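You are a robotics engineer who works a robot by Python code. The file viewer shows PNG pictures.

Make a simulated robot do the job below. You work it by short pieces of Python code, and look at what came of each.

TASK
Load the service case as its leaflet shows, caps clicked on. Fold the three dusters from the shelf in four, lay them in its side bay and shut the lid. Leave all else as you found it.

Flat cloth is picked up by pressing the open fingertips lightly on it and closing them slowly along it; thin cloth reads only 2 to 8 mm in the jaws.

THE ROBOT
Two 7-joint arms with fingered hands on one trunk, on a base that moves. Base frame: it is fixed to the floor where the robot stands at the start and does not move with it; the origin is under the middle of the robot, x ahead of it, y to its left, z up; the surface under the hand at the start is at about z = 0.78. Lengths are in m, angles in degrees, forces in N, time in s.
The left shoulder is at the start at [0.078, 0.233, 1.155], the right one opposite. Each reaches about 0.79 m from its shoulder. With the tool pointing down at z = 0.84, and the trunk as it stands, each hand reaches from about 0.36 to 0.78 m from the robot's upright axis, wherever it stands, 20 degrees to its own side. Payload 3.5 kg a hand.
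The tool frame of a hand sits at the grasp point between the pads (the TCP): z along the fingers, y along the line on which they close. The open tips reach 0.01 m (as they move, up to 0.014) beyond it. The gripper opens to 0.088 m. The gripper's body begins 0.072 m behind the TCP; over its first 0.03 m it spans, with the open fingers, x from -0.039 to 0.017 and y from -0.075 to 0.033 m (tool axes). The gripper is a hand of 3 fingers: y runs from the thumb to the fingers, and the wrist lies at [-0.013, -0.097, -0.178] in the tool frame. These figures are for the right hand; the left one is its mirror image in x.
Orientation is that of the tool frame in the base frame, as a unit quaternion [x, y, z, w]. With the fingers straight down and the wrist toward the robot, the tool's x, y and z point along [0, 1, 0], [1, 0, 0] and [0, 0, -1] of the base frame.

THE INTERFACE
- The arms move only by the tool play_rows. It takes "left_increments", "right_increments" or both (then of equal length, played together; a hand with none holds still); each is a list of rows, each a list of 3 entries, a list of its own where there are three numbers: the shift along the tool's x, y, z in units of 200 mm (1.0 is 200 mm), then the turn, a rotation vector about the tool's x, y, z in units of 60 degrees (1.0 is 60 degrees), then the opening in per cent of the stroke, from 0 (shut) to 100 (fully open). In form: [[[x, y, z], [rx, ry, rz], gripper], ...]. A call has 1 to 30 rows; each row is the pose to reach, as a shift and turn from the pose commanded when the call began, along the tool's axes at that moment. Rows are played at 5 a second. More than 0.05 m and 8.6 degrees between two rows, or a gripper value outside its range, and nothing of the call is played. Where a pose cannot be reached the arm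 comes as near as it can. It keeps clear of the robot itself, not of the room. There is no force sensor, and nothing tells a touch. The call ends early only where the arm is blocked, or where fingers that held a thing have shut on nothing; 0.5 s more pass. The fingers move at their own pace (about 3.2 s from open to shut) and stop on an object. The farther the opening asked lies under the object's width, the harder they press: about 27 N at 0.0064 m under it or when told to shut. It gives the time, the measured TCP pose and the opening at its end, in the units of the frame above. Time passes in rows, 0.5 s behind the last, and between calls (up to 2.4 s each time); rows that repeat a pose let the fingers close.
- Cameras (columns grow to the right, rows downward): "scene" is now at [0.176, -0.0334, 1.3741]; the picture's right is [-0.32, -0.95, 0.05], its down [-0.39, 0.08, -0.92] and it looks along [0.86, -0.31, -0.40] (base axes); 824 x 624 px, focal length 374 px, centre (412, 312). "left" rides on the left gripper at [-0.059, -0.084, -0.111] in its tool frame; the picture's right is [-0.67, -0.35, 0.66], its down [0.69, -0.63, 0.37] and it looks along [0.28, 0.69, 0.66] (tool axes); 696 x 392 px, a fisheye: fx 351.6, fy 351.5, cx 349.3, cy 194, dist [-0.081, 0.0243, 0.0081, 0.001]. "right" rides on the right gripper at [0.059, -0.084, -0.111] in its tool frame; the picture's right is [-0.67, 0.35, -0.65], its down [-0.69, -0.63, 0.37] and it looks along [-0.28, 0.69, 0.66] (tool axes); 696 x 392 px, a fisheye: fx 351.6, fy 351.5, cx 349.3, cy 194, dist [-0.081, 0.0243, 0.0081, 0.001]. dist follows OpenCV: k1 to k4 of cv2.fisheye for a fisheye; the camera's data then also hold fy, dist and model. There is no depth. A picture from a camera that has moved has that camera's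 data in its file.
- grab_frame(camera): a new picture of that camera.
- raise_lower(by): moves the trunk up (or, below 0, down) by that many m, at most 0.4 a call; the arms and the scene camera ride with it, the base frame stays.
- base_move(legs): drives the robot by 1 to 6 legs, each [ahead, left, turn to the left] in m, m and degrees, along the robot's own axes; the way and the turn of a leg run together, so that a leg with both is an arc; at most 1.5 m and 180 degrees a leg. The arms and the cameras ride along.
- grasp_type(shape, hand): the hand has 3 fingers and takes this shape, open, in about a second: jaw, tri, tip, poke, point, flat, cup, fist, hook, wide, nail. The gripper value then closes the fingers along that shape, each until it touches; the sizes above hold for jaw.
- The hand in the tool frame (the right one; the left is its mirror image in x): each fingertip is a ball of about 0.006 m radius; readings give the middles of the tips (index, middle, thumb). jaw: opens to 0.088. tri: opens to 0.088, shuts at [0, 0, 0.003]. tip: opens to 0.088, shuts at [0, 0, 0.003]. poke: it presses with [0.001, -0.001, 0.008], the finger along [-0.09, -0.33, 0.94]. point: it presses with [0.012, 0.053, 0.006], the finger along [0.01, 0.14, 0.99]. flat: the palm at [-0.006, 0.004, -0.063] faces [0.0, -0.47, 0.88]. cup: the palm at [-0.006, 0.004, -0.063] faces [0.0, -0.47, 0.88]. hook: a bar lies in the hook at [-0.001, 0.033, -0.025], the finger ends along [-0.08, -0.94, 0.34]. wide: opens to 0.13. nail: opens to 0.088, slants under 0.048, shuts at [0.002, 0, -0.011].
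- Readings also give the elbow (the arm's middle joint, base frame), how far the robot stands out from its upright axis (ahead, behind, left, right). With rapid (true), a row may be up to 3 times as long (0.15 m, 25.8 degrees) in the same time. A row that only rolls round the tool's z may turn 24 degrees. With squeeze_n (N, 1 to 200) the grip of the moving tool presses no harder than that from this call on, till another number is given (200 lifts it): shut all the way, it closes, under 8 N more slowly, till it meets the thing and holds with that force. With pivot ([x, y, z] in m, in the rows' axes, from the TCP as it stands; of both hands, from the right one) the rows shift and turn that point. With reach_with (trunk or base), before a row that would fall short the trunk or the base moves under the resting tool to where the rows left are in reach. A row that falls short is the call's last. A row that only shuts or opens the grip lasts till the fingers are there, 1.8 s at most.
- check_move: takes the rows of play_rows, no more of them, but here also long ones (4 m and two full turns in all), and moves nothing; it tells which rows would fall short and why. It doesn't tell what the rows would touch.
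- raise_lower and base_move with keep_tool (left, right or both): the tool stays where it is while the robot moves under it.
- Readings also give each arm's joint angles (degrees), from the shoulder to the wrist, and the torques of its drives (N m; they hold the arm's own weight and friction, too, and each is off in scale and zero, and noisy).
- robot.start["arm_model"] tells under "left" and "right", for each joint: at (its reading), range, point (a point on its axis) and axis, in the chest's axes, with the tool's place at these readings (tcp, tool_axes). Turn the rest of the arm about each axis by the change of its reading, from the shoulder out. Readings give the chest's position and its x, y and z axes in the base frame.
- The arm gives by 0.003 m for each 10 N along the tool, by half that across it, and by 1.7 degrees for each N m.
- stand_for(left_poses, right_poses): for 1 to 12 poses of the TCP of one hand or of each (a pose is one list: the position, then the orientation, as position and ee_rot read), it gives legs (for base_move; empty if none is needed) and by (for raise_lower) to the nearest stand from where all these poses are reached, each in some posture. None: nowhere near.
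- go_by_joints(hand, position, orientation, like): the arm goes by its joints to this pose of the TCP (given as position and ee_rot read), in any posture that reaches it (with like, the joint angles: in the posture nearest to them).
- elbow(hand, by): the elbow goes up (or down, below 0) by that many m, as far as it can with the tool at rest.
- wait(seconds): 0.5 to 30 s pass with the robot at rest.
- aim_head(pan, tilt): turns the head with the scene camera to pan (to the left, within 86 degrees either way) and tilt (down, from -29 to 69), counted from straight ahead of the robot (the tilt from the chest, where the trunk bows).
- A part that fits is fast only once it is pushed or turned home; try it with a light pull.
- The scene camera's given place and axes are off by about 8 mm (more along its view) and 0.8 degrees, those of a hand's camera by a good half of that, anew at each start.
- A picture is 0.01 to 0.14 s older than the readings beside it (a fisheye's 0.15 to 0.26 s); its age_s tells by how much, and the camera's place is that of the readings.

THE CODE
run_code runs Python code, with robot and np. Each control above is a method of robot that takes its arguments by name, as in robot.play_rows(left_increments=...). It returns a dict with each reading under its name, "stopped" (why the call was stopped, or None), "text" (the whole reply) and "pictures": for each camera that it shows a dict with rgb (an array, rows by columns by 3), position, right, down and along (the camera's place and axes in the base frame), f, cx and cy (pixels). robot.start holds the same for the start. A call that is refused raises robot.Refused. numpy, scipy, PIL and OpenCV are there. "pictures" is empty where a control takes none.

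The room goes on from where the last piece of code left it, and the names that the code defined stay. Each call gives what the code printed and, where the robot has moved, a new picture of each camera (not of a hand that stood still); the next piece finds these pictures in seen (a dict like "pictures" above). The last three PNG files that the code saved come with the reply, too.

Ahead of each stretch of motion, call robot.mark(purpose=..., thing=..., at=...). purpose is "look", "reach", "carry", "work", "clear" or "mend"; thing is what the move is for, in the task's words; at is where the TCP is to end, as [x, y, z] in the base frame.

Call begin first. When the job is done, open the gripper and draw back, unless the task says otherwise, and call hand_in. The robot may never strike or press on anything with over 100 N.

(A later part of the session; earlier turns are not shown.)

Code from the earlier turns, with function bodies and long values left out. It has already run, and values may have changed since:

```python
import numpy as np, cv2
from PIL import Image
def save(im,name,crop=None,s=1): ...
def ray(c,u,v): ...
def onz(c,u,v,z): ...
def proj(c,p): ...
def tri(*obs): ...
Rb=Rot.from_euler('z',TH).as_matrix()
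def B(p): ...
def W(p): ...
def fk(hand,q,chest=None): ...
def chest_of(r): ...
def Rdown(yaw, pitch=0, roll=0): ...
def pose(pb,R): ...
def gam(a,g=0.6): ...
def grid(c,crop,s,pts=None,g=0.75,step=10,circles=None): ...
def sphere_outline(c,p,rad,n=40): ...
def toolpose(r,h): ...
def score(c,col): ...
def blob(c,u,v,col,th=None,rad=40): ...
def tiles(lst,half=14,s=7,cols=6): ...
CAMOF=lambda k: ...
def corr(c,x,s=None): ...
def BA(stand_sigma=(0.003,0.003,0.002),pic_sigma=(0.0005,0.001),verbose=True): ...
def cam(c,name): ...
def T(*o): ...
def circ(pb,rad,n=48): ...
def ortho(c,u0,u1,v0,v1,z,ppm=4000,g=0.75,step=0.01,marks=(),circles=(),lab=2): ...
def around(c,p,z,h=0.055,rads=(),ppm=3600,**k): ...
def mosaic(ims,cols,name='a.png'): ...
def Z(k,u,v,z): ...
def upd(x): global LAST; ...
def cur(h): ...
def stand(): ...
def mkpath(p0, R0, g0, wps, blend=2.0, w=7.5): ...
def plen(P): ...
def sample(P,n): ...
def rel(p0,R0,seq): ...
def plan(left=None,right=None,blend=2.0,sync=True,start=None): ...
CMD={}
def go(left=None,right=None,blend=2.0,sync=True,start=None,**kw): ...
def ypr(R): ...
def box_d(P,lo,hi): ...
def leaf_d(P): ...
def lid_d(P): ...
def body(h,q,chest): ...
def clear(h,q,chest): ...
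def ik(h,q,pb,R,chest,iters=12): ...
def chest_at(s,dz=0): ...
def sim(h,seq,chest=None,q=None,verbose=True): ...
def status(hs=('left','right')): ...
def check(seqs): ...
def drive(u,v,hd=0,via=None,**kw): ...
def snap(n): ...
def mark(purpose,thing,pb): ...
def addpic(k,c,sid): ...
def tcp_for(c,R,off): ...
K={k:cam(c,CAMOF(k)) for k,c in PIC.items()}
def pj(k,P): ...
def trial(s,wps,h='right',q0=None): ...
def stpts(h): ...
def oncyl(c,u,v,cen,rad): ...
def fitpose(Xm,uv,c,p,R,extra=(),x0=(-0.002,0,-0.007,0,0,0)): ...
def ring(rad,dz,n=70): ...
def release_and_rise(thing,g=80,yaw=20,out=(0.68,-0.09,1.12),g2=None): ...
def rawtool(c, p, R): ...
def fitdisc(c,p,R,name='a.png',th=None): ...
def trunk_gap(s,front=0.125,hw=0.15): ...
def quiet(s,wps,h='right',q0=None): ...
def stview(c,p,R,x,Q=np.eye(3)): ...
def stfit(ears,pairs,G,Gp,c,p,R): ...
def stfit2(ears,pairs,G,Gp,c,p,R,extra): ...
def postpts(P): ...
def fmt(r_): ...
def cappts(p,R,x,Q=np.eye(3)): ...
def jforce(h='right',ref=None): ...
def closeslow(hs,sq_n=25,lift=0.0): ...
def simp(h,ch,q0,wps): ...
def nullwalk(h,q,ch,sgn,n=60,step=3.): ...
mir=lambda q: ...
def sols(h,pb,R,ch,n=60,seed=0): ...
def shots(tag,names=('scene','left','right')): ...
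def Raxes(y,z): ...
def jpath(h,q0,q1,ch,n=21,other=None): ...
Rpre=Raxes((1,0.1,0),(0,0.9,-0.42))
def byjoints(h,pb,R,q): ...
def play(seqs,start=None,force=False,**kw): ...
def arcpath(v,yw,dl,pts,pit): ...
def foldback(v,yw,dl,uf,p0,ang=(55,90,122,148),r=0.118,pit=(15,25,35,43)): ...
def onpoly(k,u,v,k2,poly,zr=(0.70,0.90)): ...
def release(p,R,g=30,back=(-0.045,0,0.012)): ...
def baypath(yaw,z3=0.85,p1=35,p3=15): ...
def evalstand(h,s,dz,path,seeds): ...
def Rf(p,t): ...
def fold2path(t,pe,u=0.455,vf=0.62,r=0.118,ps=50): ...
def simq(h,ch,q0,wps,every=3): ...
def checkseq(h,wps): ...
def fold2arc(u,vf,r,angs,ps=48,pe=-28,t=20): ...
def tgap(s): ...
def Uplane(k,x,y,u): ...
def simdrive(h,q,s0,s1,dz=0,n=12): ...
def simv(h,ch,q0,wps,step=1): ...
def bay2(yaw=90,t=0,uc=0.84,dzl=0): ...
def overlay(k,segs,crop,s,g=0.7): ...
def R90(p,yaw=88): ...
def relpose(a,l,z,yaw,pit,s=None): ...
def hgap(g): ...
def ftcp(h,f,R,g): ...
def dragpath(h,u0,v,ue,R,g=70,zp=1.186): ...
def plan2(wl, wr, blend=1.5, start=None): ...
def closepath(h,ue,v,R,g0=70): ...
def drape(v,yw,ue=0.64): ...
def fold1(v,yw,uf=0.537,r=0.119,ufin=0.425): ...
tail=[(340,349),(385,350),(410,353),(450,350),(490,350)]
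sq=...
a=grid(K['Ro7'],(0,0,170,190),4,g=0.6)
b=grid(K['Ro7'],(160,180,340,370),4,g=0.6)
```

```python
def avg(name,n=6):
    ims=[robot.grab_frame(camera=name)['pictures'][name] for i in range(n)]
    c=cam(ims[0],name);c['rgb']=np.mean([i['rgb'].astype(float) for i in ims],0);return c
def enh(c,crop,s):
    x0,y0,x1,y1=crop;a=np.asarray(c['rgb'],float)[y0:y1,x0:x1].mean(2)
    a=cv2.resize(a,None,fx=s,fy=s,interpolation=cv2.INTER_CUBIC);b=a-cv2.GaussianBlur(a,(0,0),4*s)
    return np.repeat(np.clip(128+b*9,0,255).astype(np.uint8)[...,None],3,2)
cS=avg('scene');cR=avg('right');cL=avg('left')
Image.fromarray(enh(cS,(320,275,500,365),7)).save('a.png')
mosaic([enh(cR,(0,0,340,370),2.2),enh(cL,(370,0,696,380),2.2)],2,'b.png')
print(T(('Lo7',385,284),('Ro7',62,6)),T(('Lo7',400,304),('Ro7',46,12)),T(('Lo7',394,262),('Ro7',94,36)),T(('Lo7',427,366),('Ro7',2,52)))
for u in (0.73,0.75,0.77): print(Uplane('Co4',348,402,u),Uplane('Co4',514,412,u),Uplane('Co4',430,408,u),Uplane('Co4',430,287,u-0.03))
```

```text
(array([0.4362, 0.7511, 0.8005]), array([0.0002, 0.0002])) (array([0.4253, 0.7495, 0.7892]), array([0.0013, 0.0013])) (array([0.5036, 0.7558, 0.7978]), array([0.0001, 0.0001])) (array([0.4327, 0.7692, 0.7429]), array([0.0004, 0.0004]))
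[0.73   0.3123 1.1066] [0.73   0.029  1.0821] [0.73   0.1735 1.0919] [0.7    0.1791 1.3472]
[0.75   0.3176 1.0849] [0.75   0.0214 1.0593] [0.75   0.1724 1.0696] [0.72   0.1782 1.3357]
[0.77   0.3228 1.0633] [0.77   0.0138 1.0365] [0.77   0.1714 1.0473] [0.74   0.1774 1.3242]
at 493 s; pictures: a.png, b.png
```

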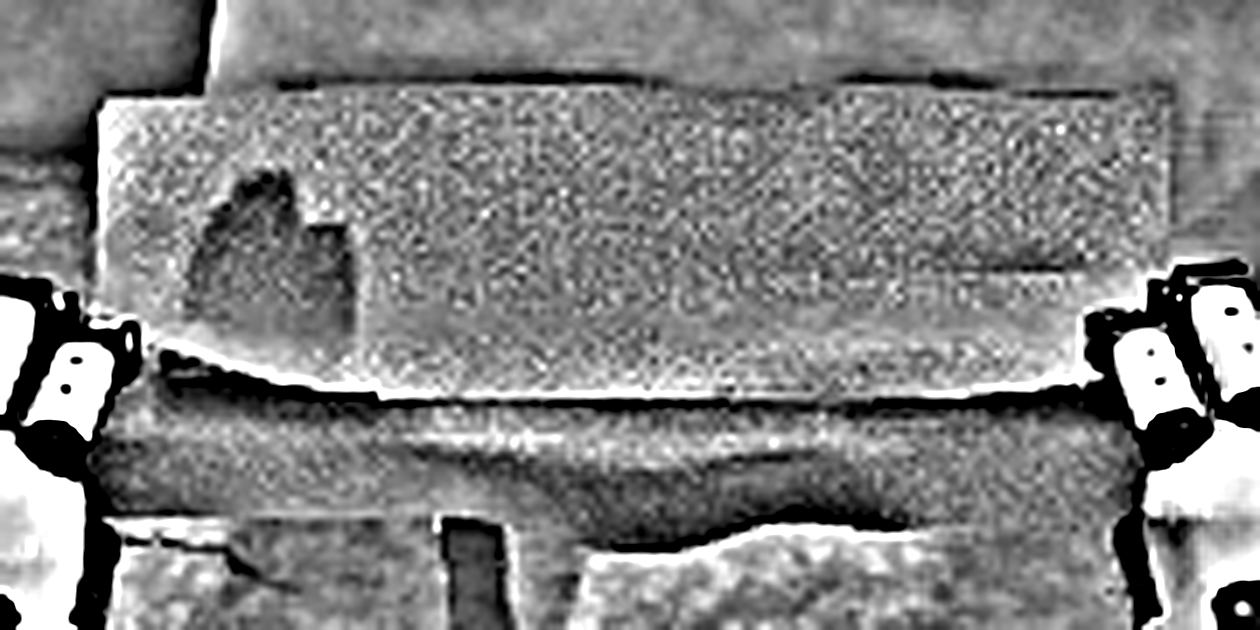

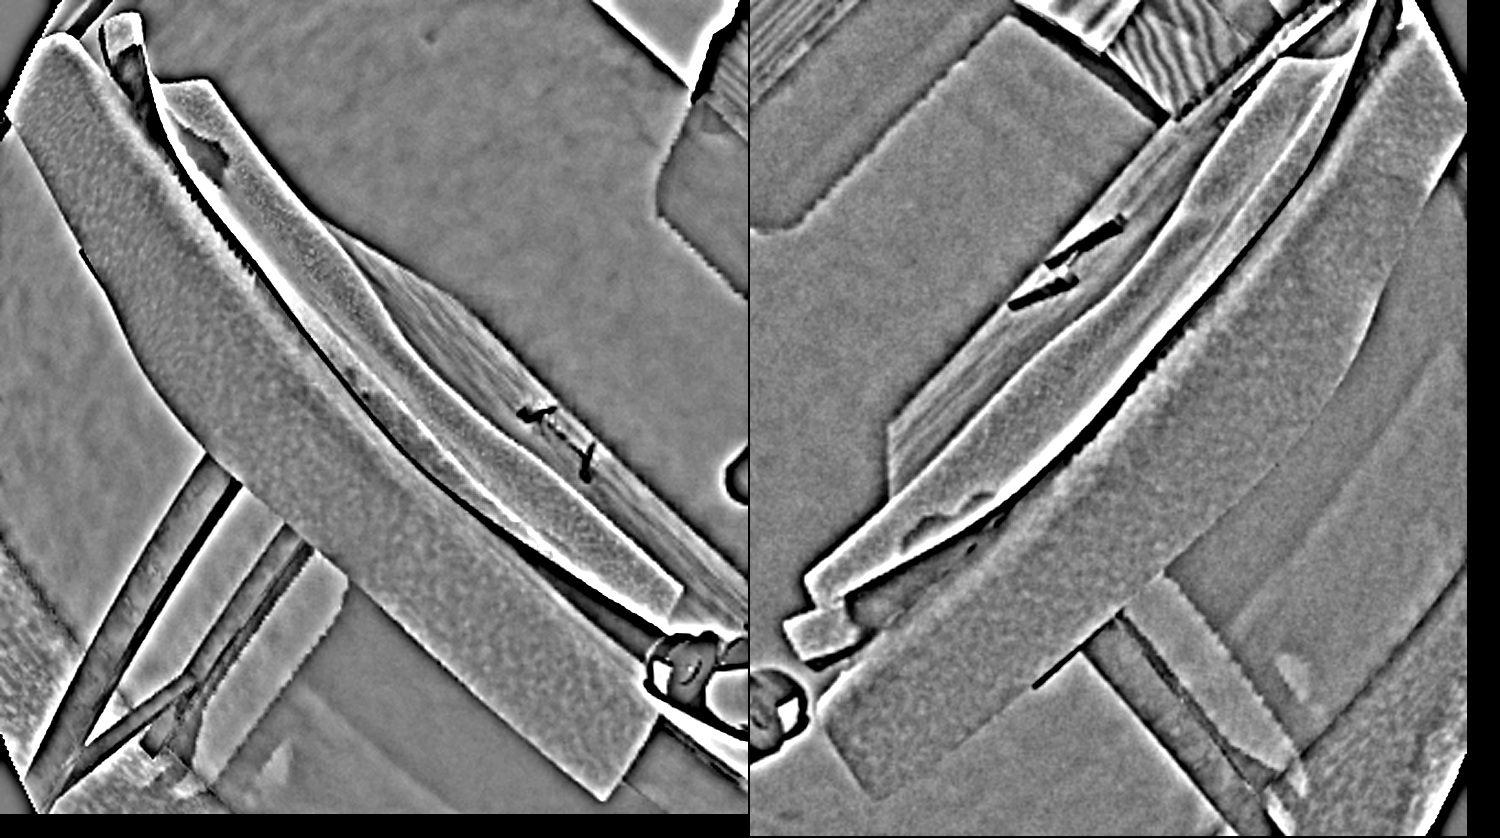

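```python
mark('mend','orange duster',(0.44,0.622,0.85))
sq=plan2([((0.40,0.775,0.86),Rdown(-8,30),50,0.02),((0.435,0.79,0.865),Rdown(-10,12),50,0.02)],[((0.40,0.465,0.86),Rdown(8,30),50,0.02),((0.435,0.45,0.865),Rdown(10,12),50,0.02)],blend=2)
sim('left',sq['left']);sim('right',sq['right'])
x=play(sq);status()
```

```text
left n 8 err 0.0001 {'leaf': 0.389, 'lid': 0.722, 'shelf': 0.475, 'table': 0.1, 'case': 0.593} q [ 36.  47. -34. 120.  46. -86.  73.] elbow [0.1379 1.048  0.9537] ext 0.345
right n 8 err 0.0000 {'leaf': 0.15, 'lid': 0.531, 'shelf': 0.468, 'table': 0.098, 'case': 0.343} q [ 51.  59. -54. 120.  46. -77.  88.] elbow [0.1672 0.1641 1.0274] ext 0.343
t 495.5 stand [-0.0864  0.6224 -0.4   ] travel [-0.213, 0.241] out [0.57, 0.26, 0.51, 0.52]
left [0.4352 0.7897 0.8654] ypr [-9.9 12.1 -0.2] gap 0.0427 elbow [0.1382 1.0519 0.959 ] q [36.7, 48.2, -34.8, 120.8, 46.2, -85.8, 74.7]
   tips [[-0.005, 0.028, 0.0037], [0.0086, 0.0278, 0.0025], [-0.0001, -0.029, 0.0009]] {'leaf': 0.422, 'lid': 0.724, 'shelf': 0.477, 'table': 0.151, 'case': 0.595}
right [0.4351 0.4499 0.8657] ypr [ 9.5 12.1 -0.4] gap 0.0431 elbow [0.1668 0.1638 1.027 ] q [50.2, 58.8, -53.2, 121.1, 45.5, -79.3, 88.6]
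   tips [[0.0045, 0.0263, 0.0037], [-0.0085, 0.028, 0.0028], [0.0, -0.0279, 0.0027]] {'leaf': 0.154, 'lid': 0.534, 'shelf': 0.469, 'table': 0.136, 'case': 0.347}
at 495 s; pictures: scene, right, left
```

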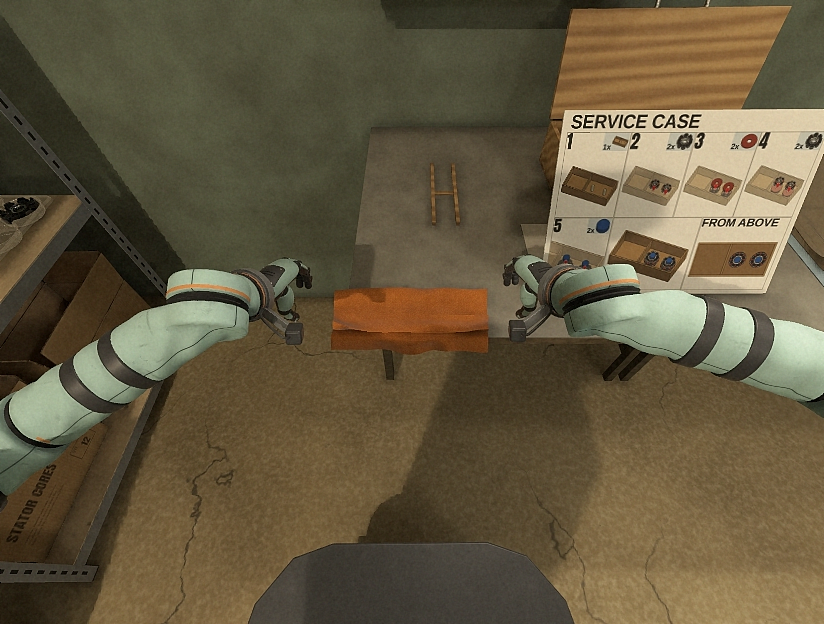

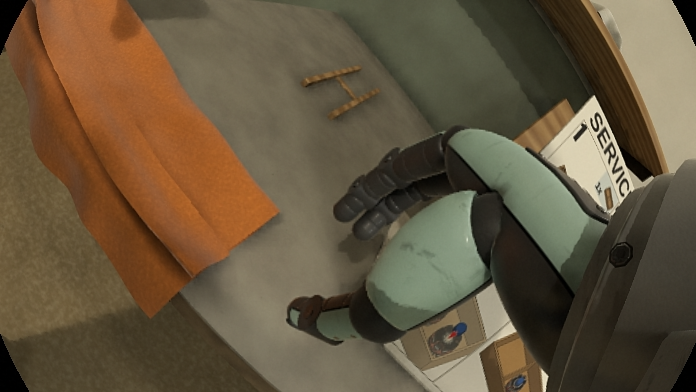

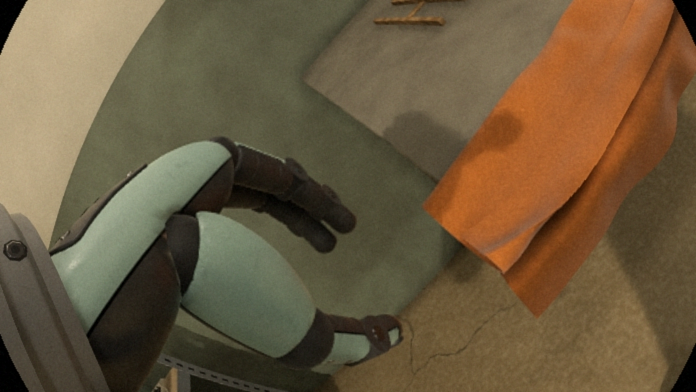

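```python
shots('o8')
Image.fromarray(grid(K['Ro8'],(60,110,300,330),4.5,g=0.7)).save('a.png')
Image.fromarray(grid(K['Lo8'],(410,130,640,330),4.8,g=0.7)).save('b.png')
Image.fromarray(grid(K['Co8'],(322,278,498,362),7,g=0.7)).save('c.png')
```

```text
at 495 s; pictures: a.png, b.png, c.png
```

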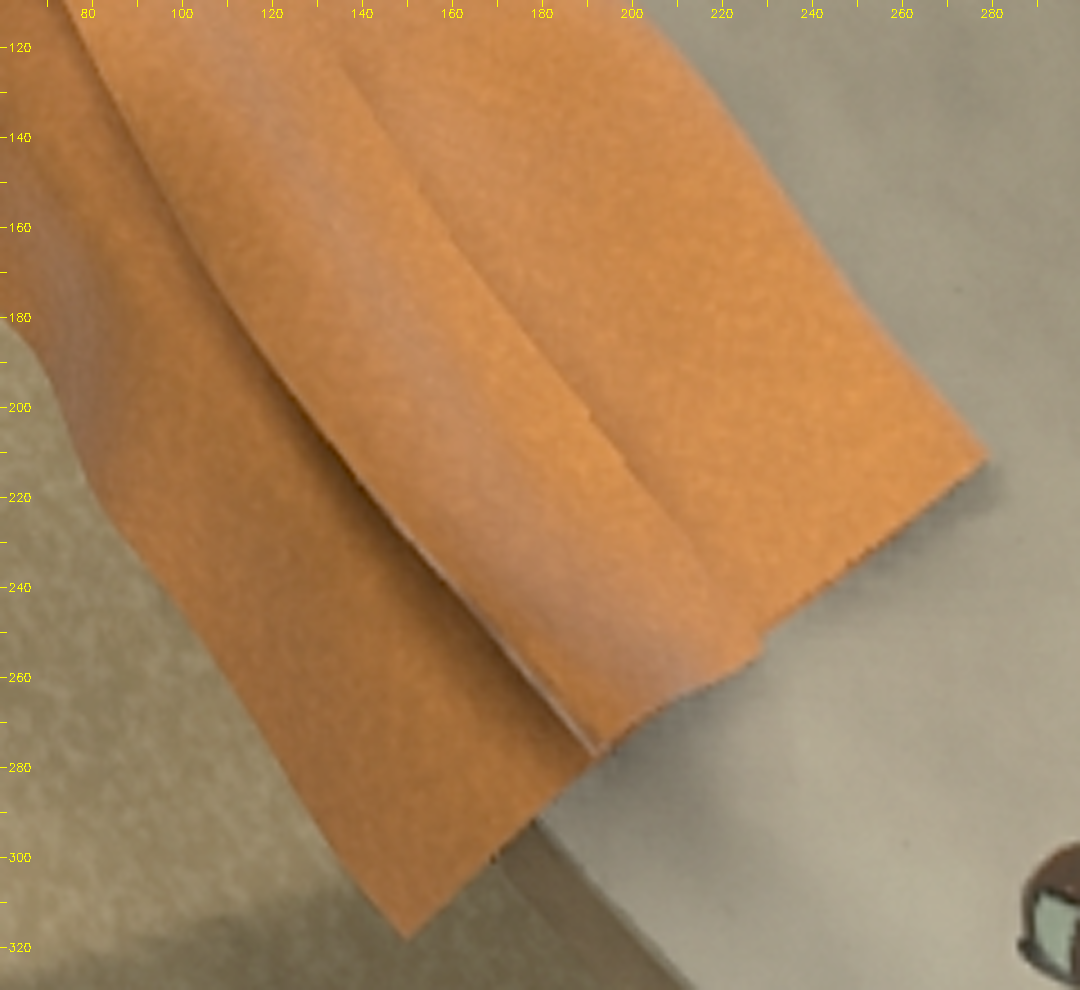

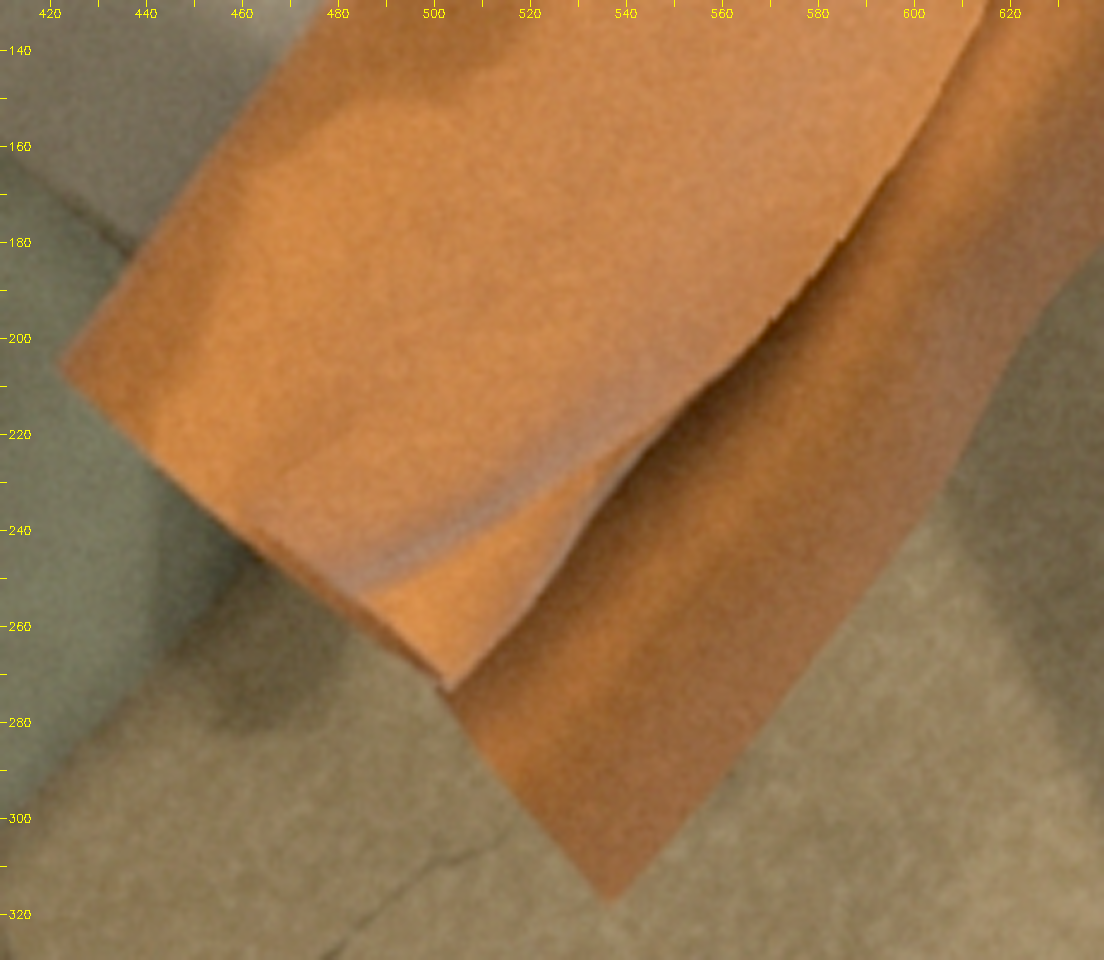

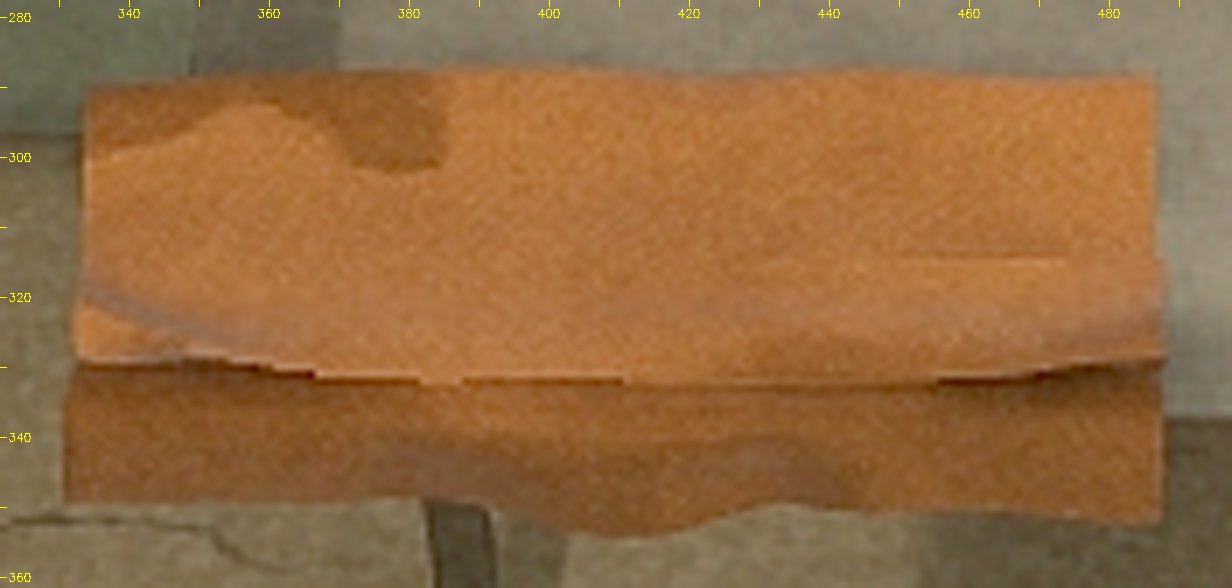

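```python
print('R corner',T(('Ro8',192,277),('Co8',488,329)),'step',T(('Ro8',229,253),('Co8',488,315)),'main fold',T(('Ro8',280,211),('Co8',487,288)),'tail',T(('Ro8',150,318),('Co8',487.5,352)))
front=[(332,329),(350,329),(366,331),(410,332.5),(455,332.5),(470,330.5),(488,329)]
for u,v in [(178,261),(165,247),(140,218),(100,162)]: print('R edge',onpoly('Ro8',u,v,'Co8',front,(0.775,0.82)))
print('L fold corner',T(('Lo8',503,273),('Co8',332,329)),'L tip',T(('Lo8',483,253),('Co8',333,320.5)),'main',T(('Lo8',422,206),('Co8',333.5,291)),'tail',T(('Lo8',537,318),('Co8',330.5,349)))
for u,v in [(520,255),(545,218),(590,175)]: print('L edge',onpoly('Lo8',u,v,'Co8',front,(0.775,0.82)))
print('L ear edge',onpoly('Lo8',510,240,'Co8',[(333,320.5),(350,327)],(0.775,0.82)))
```

```text
R corner (array([0.4236, 0.4827, 0.7886]), array([0.0014, 0.0014])) step (array([0.4616, 0.4766, 0.7793]), array([0.0003, 0.0003])) main fold (array([0.5148, 0.4733, 0.791 ]), array([0.0003, 0.0003])) tail (array([0.3964, 0.4821, 0.7581]), array([0.0007, 0.0007]))
R edge (array([0.4036, 0.4935, 0.8195]), np.float64(0.7))
R edge (array([0.4029, 0.5022, 0.8195]), np.float64(0.7))
R edge (array([0.4016, 0.5199, 0.8195]), np.float64(0.6))
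R edge (array([0.4072, 0.5596, 0.8075]), np.float64(0.0))
L fold corner (array([0.4231, 0.7511, 0.7972]), array([0.0006, 0.0006])) L tip (array([0.4395, 0.7506, 0.7999]), array([0., 0.])) main (array([0.5016, 0.7554, 0.8027]), array([0.001, 0.001])) tail (array([0.4015, 0.7567, 0.7673]), array([0.0003, 0.0003]))
L edge (array([0.408 , 0.7395, 0.8195]), np.float64(0.5))
L edge (array([0.415 , 0.7177, 0.8105]), np.float64(0.2))
L edge (array([0.4034, 0.69  , 0.8175]), np.float64(1.2))
L ear edge (array([0.4406, 0.735 , 0.7855]), np.float64(0.0))
at 495 s; pictures: none, as the robot has not moved
```

```python
for x_,y_ in [(200,222),(240,250),(270,267),(300,283)]: print('R top',Uplane('Ro7',x_,y_,0.424))
for x_,y_ in [(240,255),(270,280),(292,297)]: print('R under/shadow',Uplane('Ro7',x_,y_,0.43))
for x_,y_ in [(260,283),(295,314)]: print('R lower crest',Uplane('Ro7',x_,y_,0.415))
for x_,y_ in [(413,270),(440,255),(480,230),(520,193)]: print('L top',Uplane('Lo7',x_,y_,0.43))
for x_,y_ in [(400,318),(440,285),(480,250)]: print('L lower crest',Uplane('Lo7',x_,y_,0.415))
print('Rcorner from L',T(('Lo7',655,-8),('Ro8',192,277)))
```

```text
R top [0.424  0.5557 0.7819]
R top [0.424  0.5293 0.7863]
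R top [0.424  0.5109 0.7907]
R top [0.424  0.4923 0.7952]
R under/shadow [0.43   0.5268 0.7828]
R under/shadow [0.43   0.5046 0.7837]
R under/shadow [0.43   0.4882 0.7845]
R lower crest [0.415  0.5105 0.7822]
R lower crest [0.415  0.4846 0.7814]
L top [0.43   0.7323 0.7966]
L top [0.43   0.7162 0.7925]
L top [0.43   0.6916 0.7869]
L top [0.43   0.6621 0.7851]
L lower crest [0.415  0.7517 0.7844]
L lower crest [0.415  0.7244 0.7839]
L lower crest [0.415 0.698 0.783]
Rcorner from L (array([0.4205, 0.4841, 0.7955]), array([0.0025, 0.0025]))
at 495 s; pictures: none, as the robot has not moved
```

```python
def ttcp(h,t,R,g):
    return np.array(t,float)-(Rb.T@R)@np.array([0,-hgap(g)-0.001,0.003])
RR=Rdown(8,45);RL=Rdown(-5,5)
wr=[(ttcp('right',(0.395,0.487,0.815),RR,32),RR,32,0.015),(ttcp('right',(0.402,0.492,0.790),RR,32),RR,32,0.008),(ttcp('right',(0.437,0.495,0.7895),RR,32),RR,32,0.008),(ttcp('right',(0.438,0.495,0.790),RR,15),RR,15,0.01,3),(ttcp('right',(0.438,0.495,0.792),RR,0),RR,0,0.01,3),(None,None,0,0.01,2)]
wl=[((0.43,0.745,0.835),RL,48,0.015),((0.429,0.741,0.81),RL,48,0.008),((0.429,0.741,0.7965),RL,45,0.006),((0.428,0.741,0.7965),RL,20,0.01,4),((0.428,0.741,0.7975),RL,0,0.01,3),(None,None,0,0.01,2)]
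sq=plan2(wl,wr,blend=1);sim('left',sq['left']);sim('right',sq['right'])
mark('mend','orange duster',(0.43,0.62,0.797))
x=play(sq,squeeze_n=25);status()
```

```text
left n 23 err 0.0001 {'leaf': 0.35, 'lid': 0.681, 'shelf': 0.475, 'table': 0.071, 'case': 0.543} q [ 39.  36. -43. 110.  41. -92.  82.] elbow [0.1548 0.9965 0.9243] ext 0.384
right n 23 err 0.0002 {'leaf': 0.144, 'lid': 0.539, 'shelf': 0.477, 'table': 0.043, 'case': 0.351} q [ 32.  42. -60. 108. -28. -66. 113.] elbow [0.1137 0.211  0.9194] ext 0.393
t 500.5 stand [-0.0863  0.6224 -0.4   ] travel [-0.213, 0.241] out [0.55, 0.26, 0.45, 0.48]
left [0.4278 0.741  0.7971] ypr [-5.4  5.1 -0.1] gap 0.0 elbow [0.1541 0.9991 0.925 ] q [38.8, 36.7, -43.1, 111.0, 41.3, -92.1, 82.2]
   tips [[-0.0049, 0.0039, 0.0037], [0.0078, -0.0011, 0.004], [-0.0002, -0.0085, 0.0033]] {'leaf': 0.354, 'lid': 0.685, 'shelf': 0.498, 'table': 0.075, 'case': 0.546}
right [0.4403 0.4962 0.7998] ypr [ 8.3 45.1  0.3] gap 0.0 elbow [0.1125 0.2091 0.92  ] q [32.2, 42.7, -60.2, 108.7, -27.7, -65.6, 112.3]
   tips [[0.0065, 0.0011, 0.0025], [-0.0083, 0.0032, 0.0038], [-0.0006, -0.0063, 0.004]] {'leaf': 0.15, 'lid': 0.574, 'shelf': 0.547, 'table': 0.047, 'case': 0.386}
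at 501 s; pictures: scene, right, left
```

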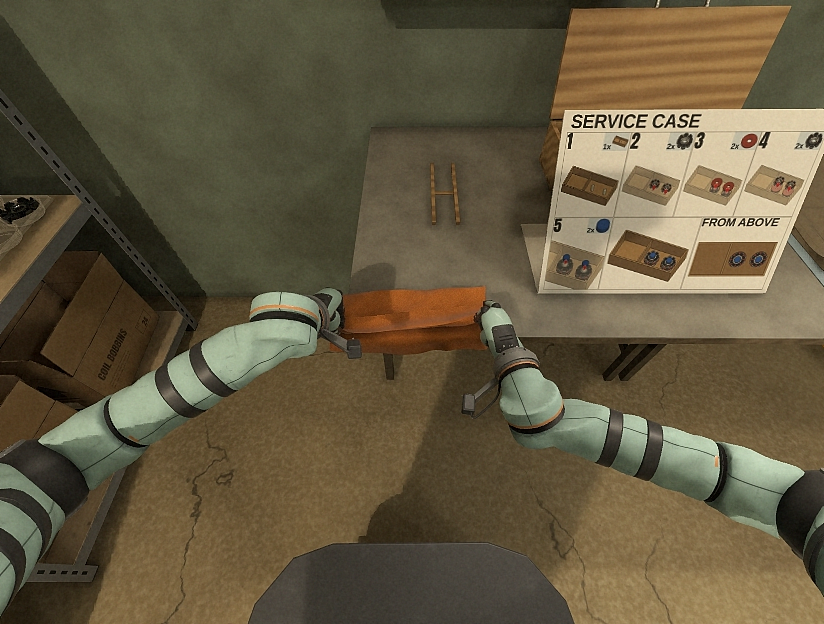

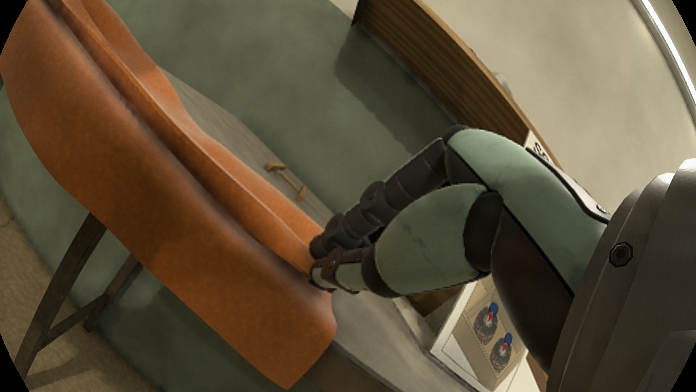

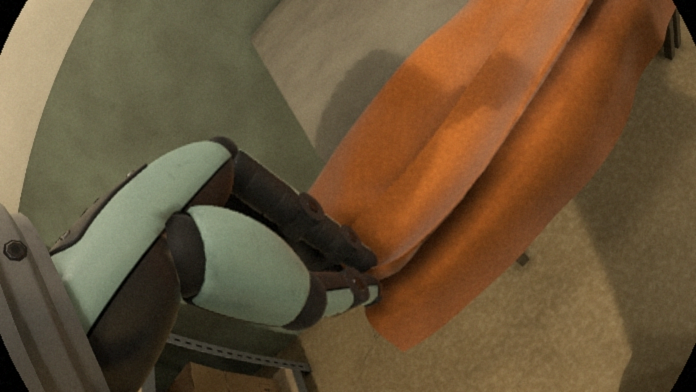

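```python
shots('o9')
a=grid(K['Ro9'],(220,160,400,340),5,g=0.6);b=grid(K['Lo9'],(310,150,490,330),5,g=0.6)
mosaic([a,b],2,'a.png')
Image.fromarray(grid(K['Co9'],(322,278,498,362),7,g=0.7)).save('c.png')
save(K['Lo9'],'b.png',crop=(300,0,696,392),s=2.5)
```

```text
at 502 s; pictures: a.png, c.png, b.png
```

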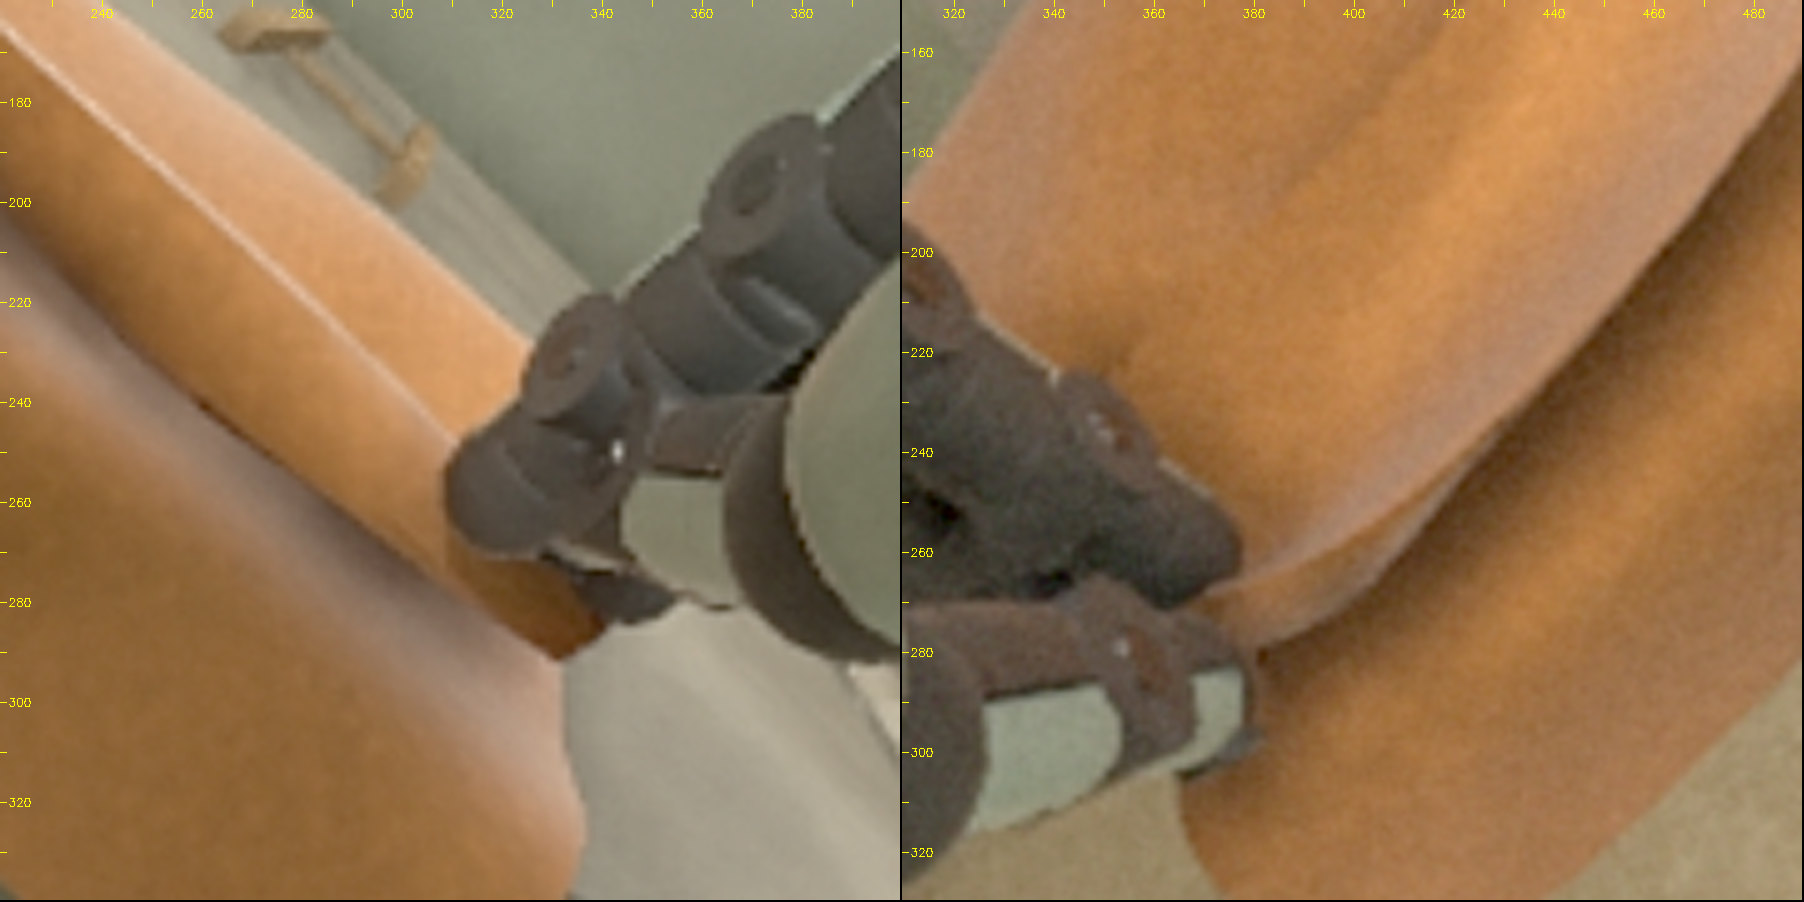

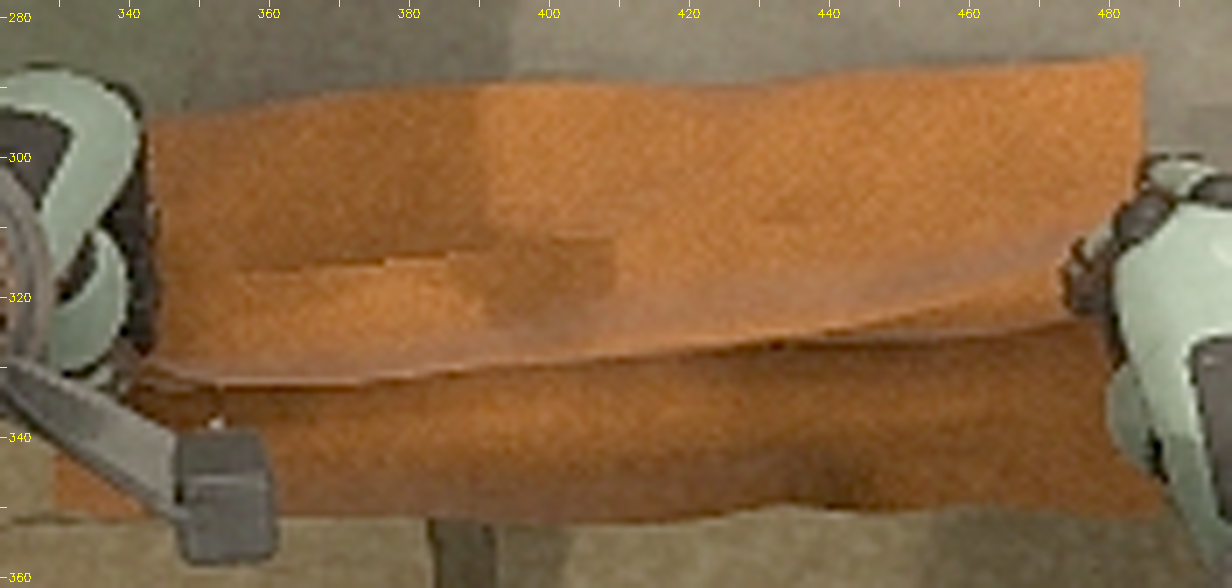

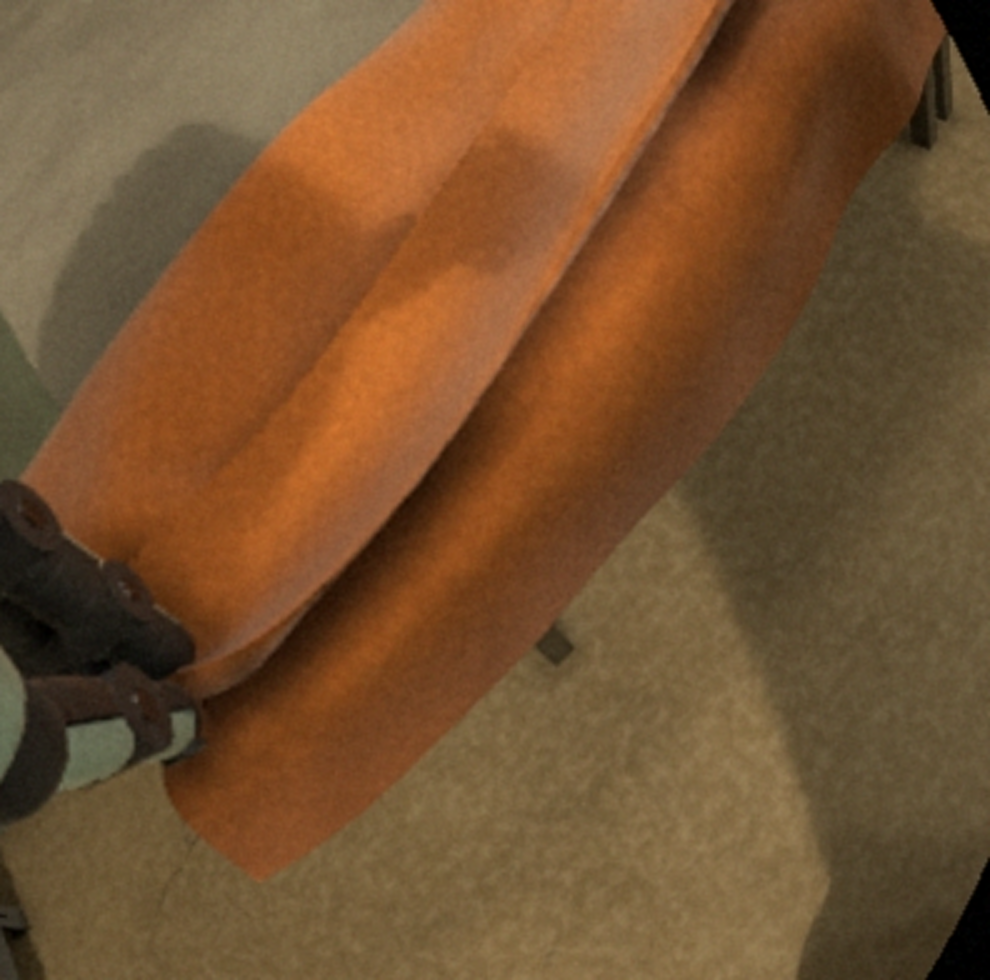

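```python
st={h:CMD[h] for h in ('left','right')}
sq=plan2([((0.43,0.742,0.825),Rdown(-5,15),0,0.008),((0.415,0.743,0.845),Rdown(-5,30),0,0.008)],[((0.44,0.496,0.825),None,0,0.008),((0.425,0.495,0.845),None,0,0.008)],blend=1.5,start=st)
x=play(sq,start=st);status()
```

```text
t 504.0 stand [-0.0863  0.6224 -0.4   ] travel [-0.213, 0.241] out [0.53, 0.26, 0.48, 0.49]
left [0.4148 0.7428 0.8448] ypr [-5.5 29.8  0.2] gap 0.0 elbow [0.1106 1.0242 0.912 ] q [30.0, 40.5, -46.6, 124.1, 7.9, -82.5, 89.4]
   tips [[-0.0049, 0.0032, 0.0038], [0.0079, -0.0008, 0.0017], [0.0011, -0.0068, 0.0029]] {'leaf': 0.381, 'lid': 0.724, 'shelf': 0.527, 'table': 0.112, 'case': 0.579}
right [0.4249 0.4955 0.8445] ypr [ 8.3 45.   0.2] gap 0.0 elbow [0.1108 0.1948 0.93  ] q [32.1, 45.9, -57.6, 119.3, -19.3, -71.2, 106.5]
   tips [[0.0074, 0.0008, 0.0027], [-0.0109, 0.0029, 0.0036], [-0.0021, -0.0009, 0.0008]] {'leaf': 0.181, 'lid': 0.588, 'shelf': 0.538, 'table': 0.094, 'case': 0.401}
at 504 s; pictures: scene, right, left
```

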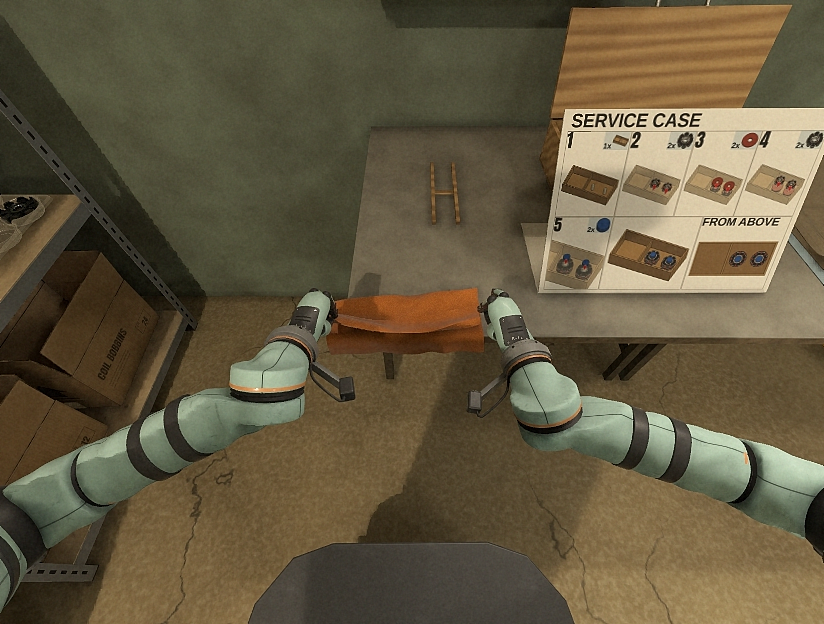

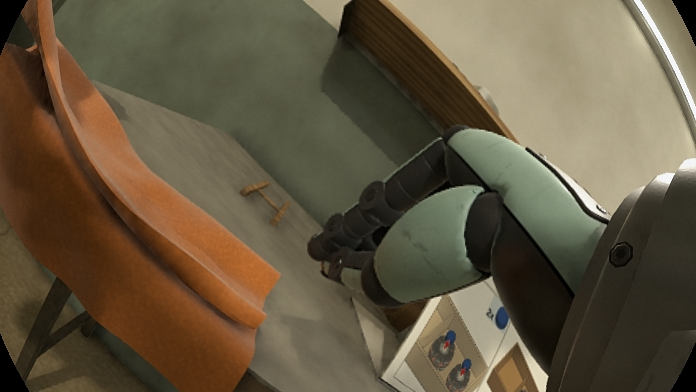

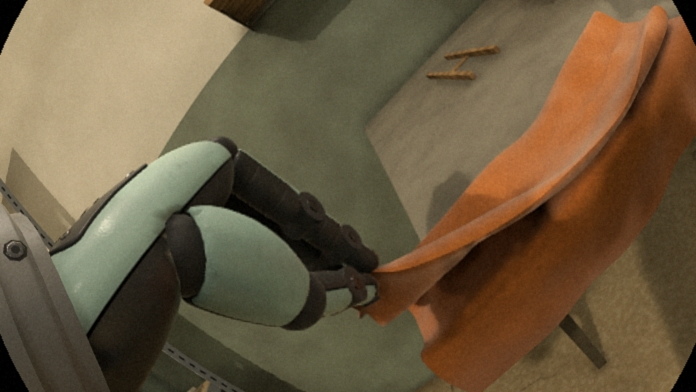

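```python
shots('o10')
Image.fromarray(grid(K['Ro10'],(0,0,330,392),2.8,g=0.65)).save('a.png')
Image.fromarray(grid(K['Lo10'],(330,0,696,392),2.8,g=0.65)).save('b.png')
Image.fromarray(grid(K['Co10'],(318,278,498,366),7,g=0.7)).save('c.png')
```

```text
at 506 s; pictures: a.png, b.png, c.png
```

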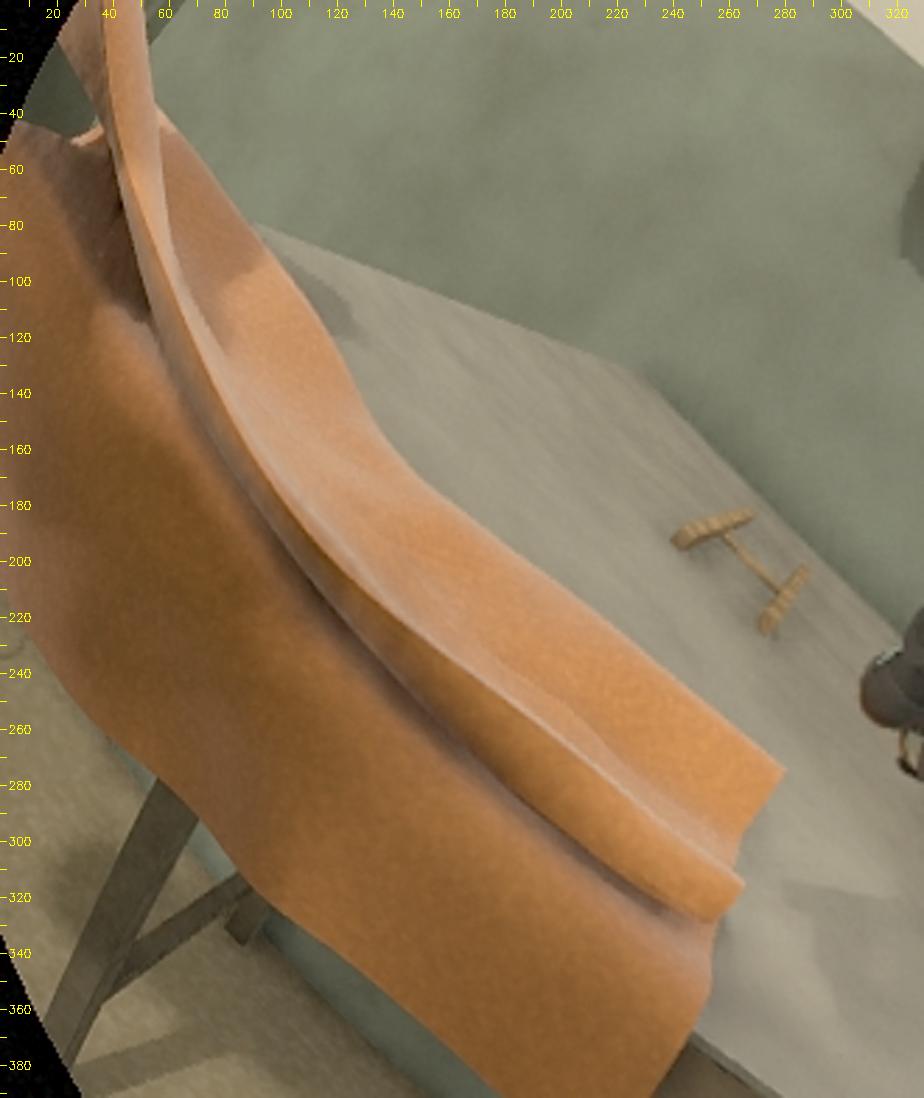

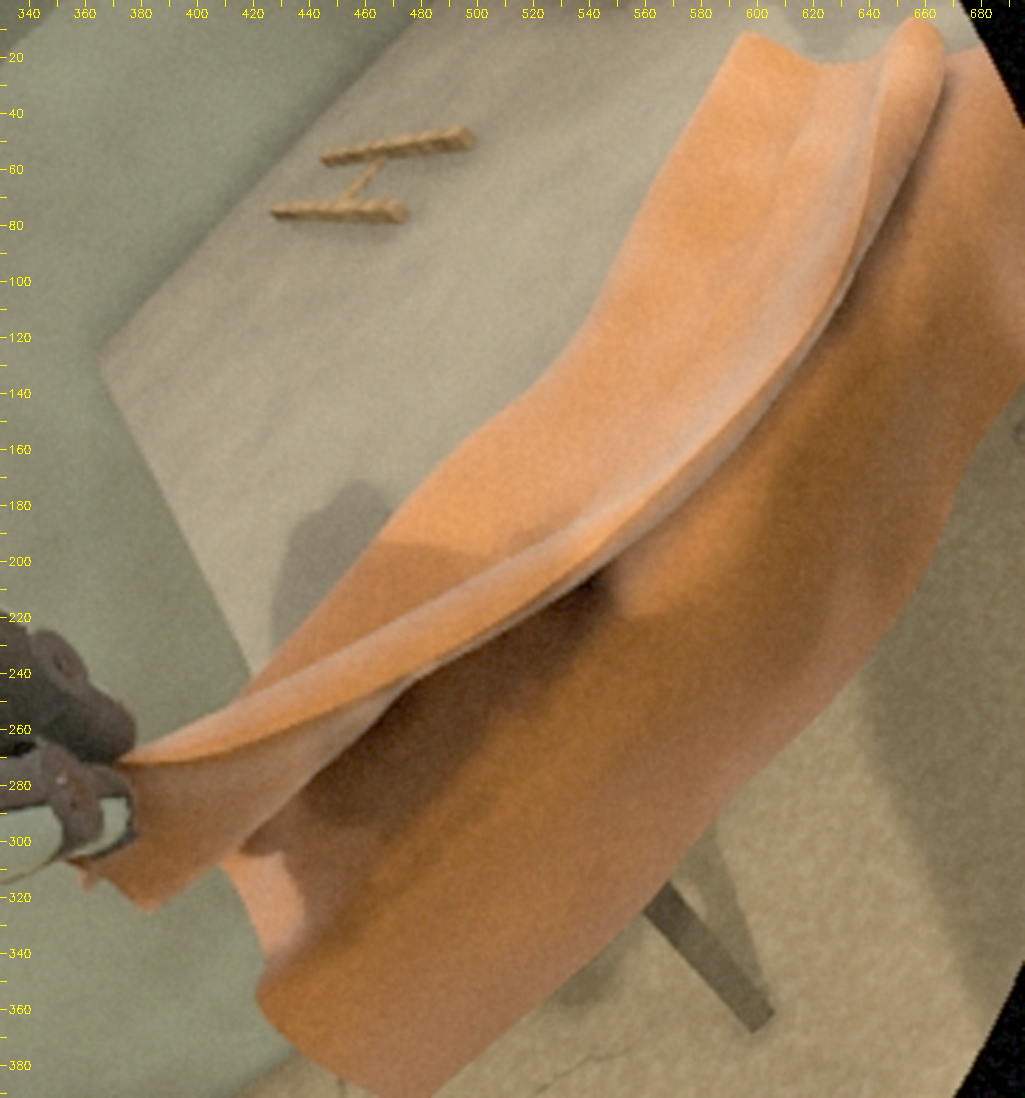

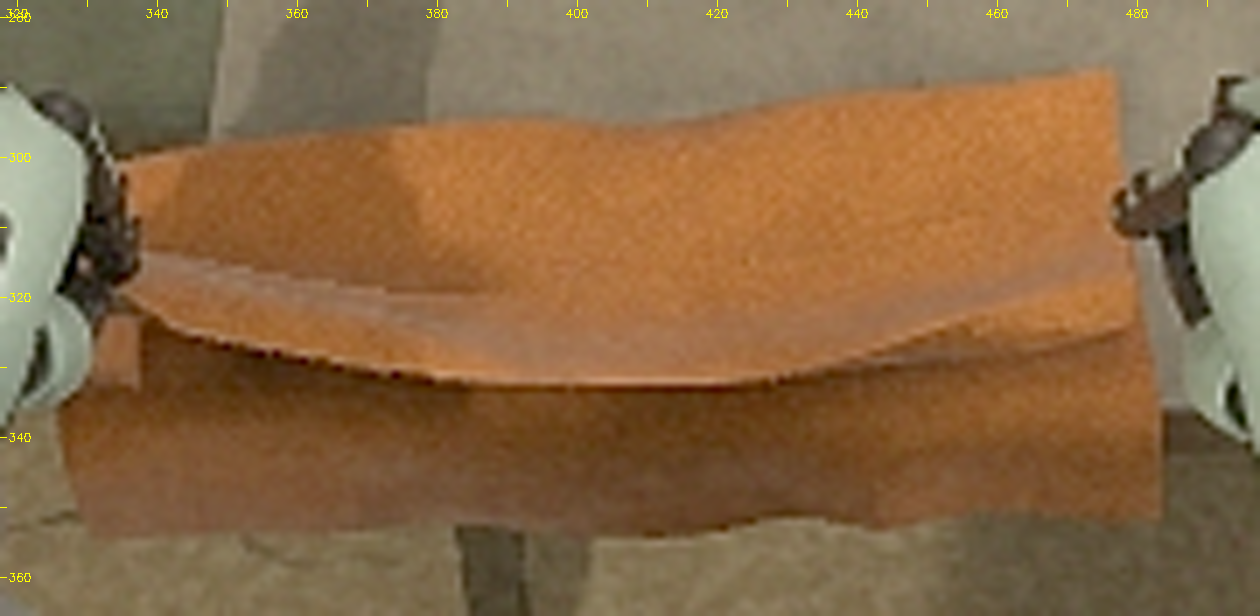

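```python
wl=[((0.47,0.715,0.93),Rdown(-12,28),0,0.018),((0.505,0.69,1.06),Rdown(-28,25),0,0.022),((0.49,0.69,1.21),Rdown(-42,25),0,0.022)]
wr=[((0.42,0.45,0.90),Rdown(8,35),40,0.03),((0.45,0.46,0.97),Raxes((1,0.1,0),(0.1,0.6,-0.78)),70,0.03),((0.47,0.48,1.0),Rpre,75,0.03)]
sq=plan2(wl,wr,blend=2.5);sim('left',sq['left']);sim('right',sq['right']);check(sq)
```

```text
left n 22 err 0.0001 {'leaf': 0.371, 'lid': 0.662, 'shelf': 0.357, 'table': 0.111, 'case': 0.536} q [ 85.  51. -29.  98.  95. -83.  44.] elbow [0.2598 0.9998 1.1509] ext 0.428
right n 22 err 0.0002 {'leaf': 0.139, 'lid': 0.488, 'shelf': 0.39, 'table': 0.093, 'case': 0.309} q [ 49.  68. -42. 106. 102. -24.  58.] elbow [0.1469 0.1354 1.0608] ext 0.400
every row is in reach
left fingertips at the last pose, as now bent (base frame): [[0.549, 0.638, 1.208], [0.556, 0.65, 1.208], [0.547, 0.649, 1.205]]
right fingertips at the last pose, as now bent (base frame): [[0.512, 0.44, 1.005], [0.515, 0.434, 0.99], [0.51, 0.434, 0.999]]
at 507 s; pictures: scene
```

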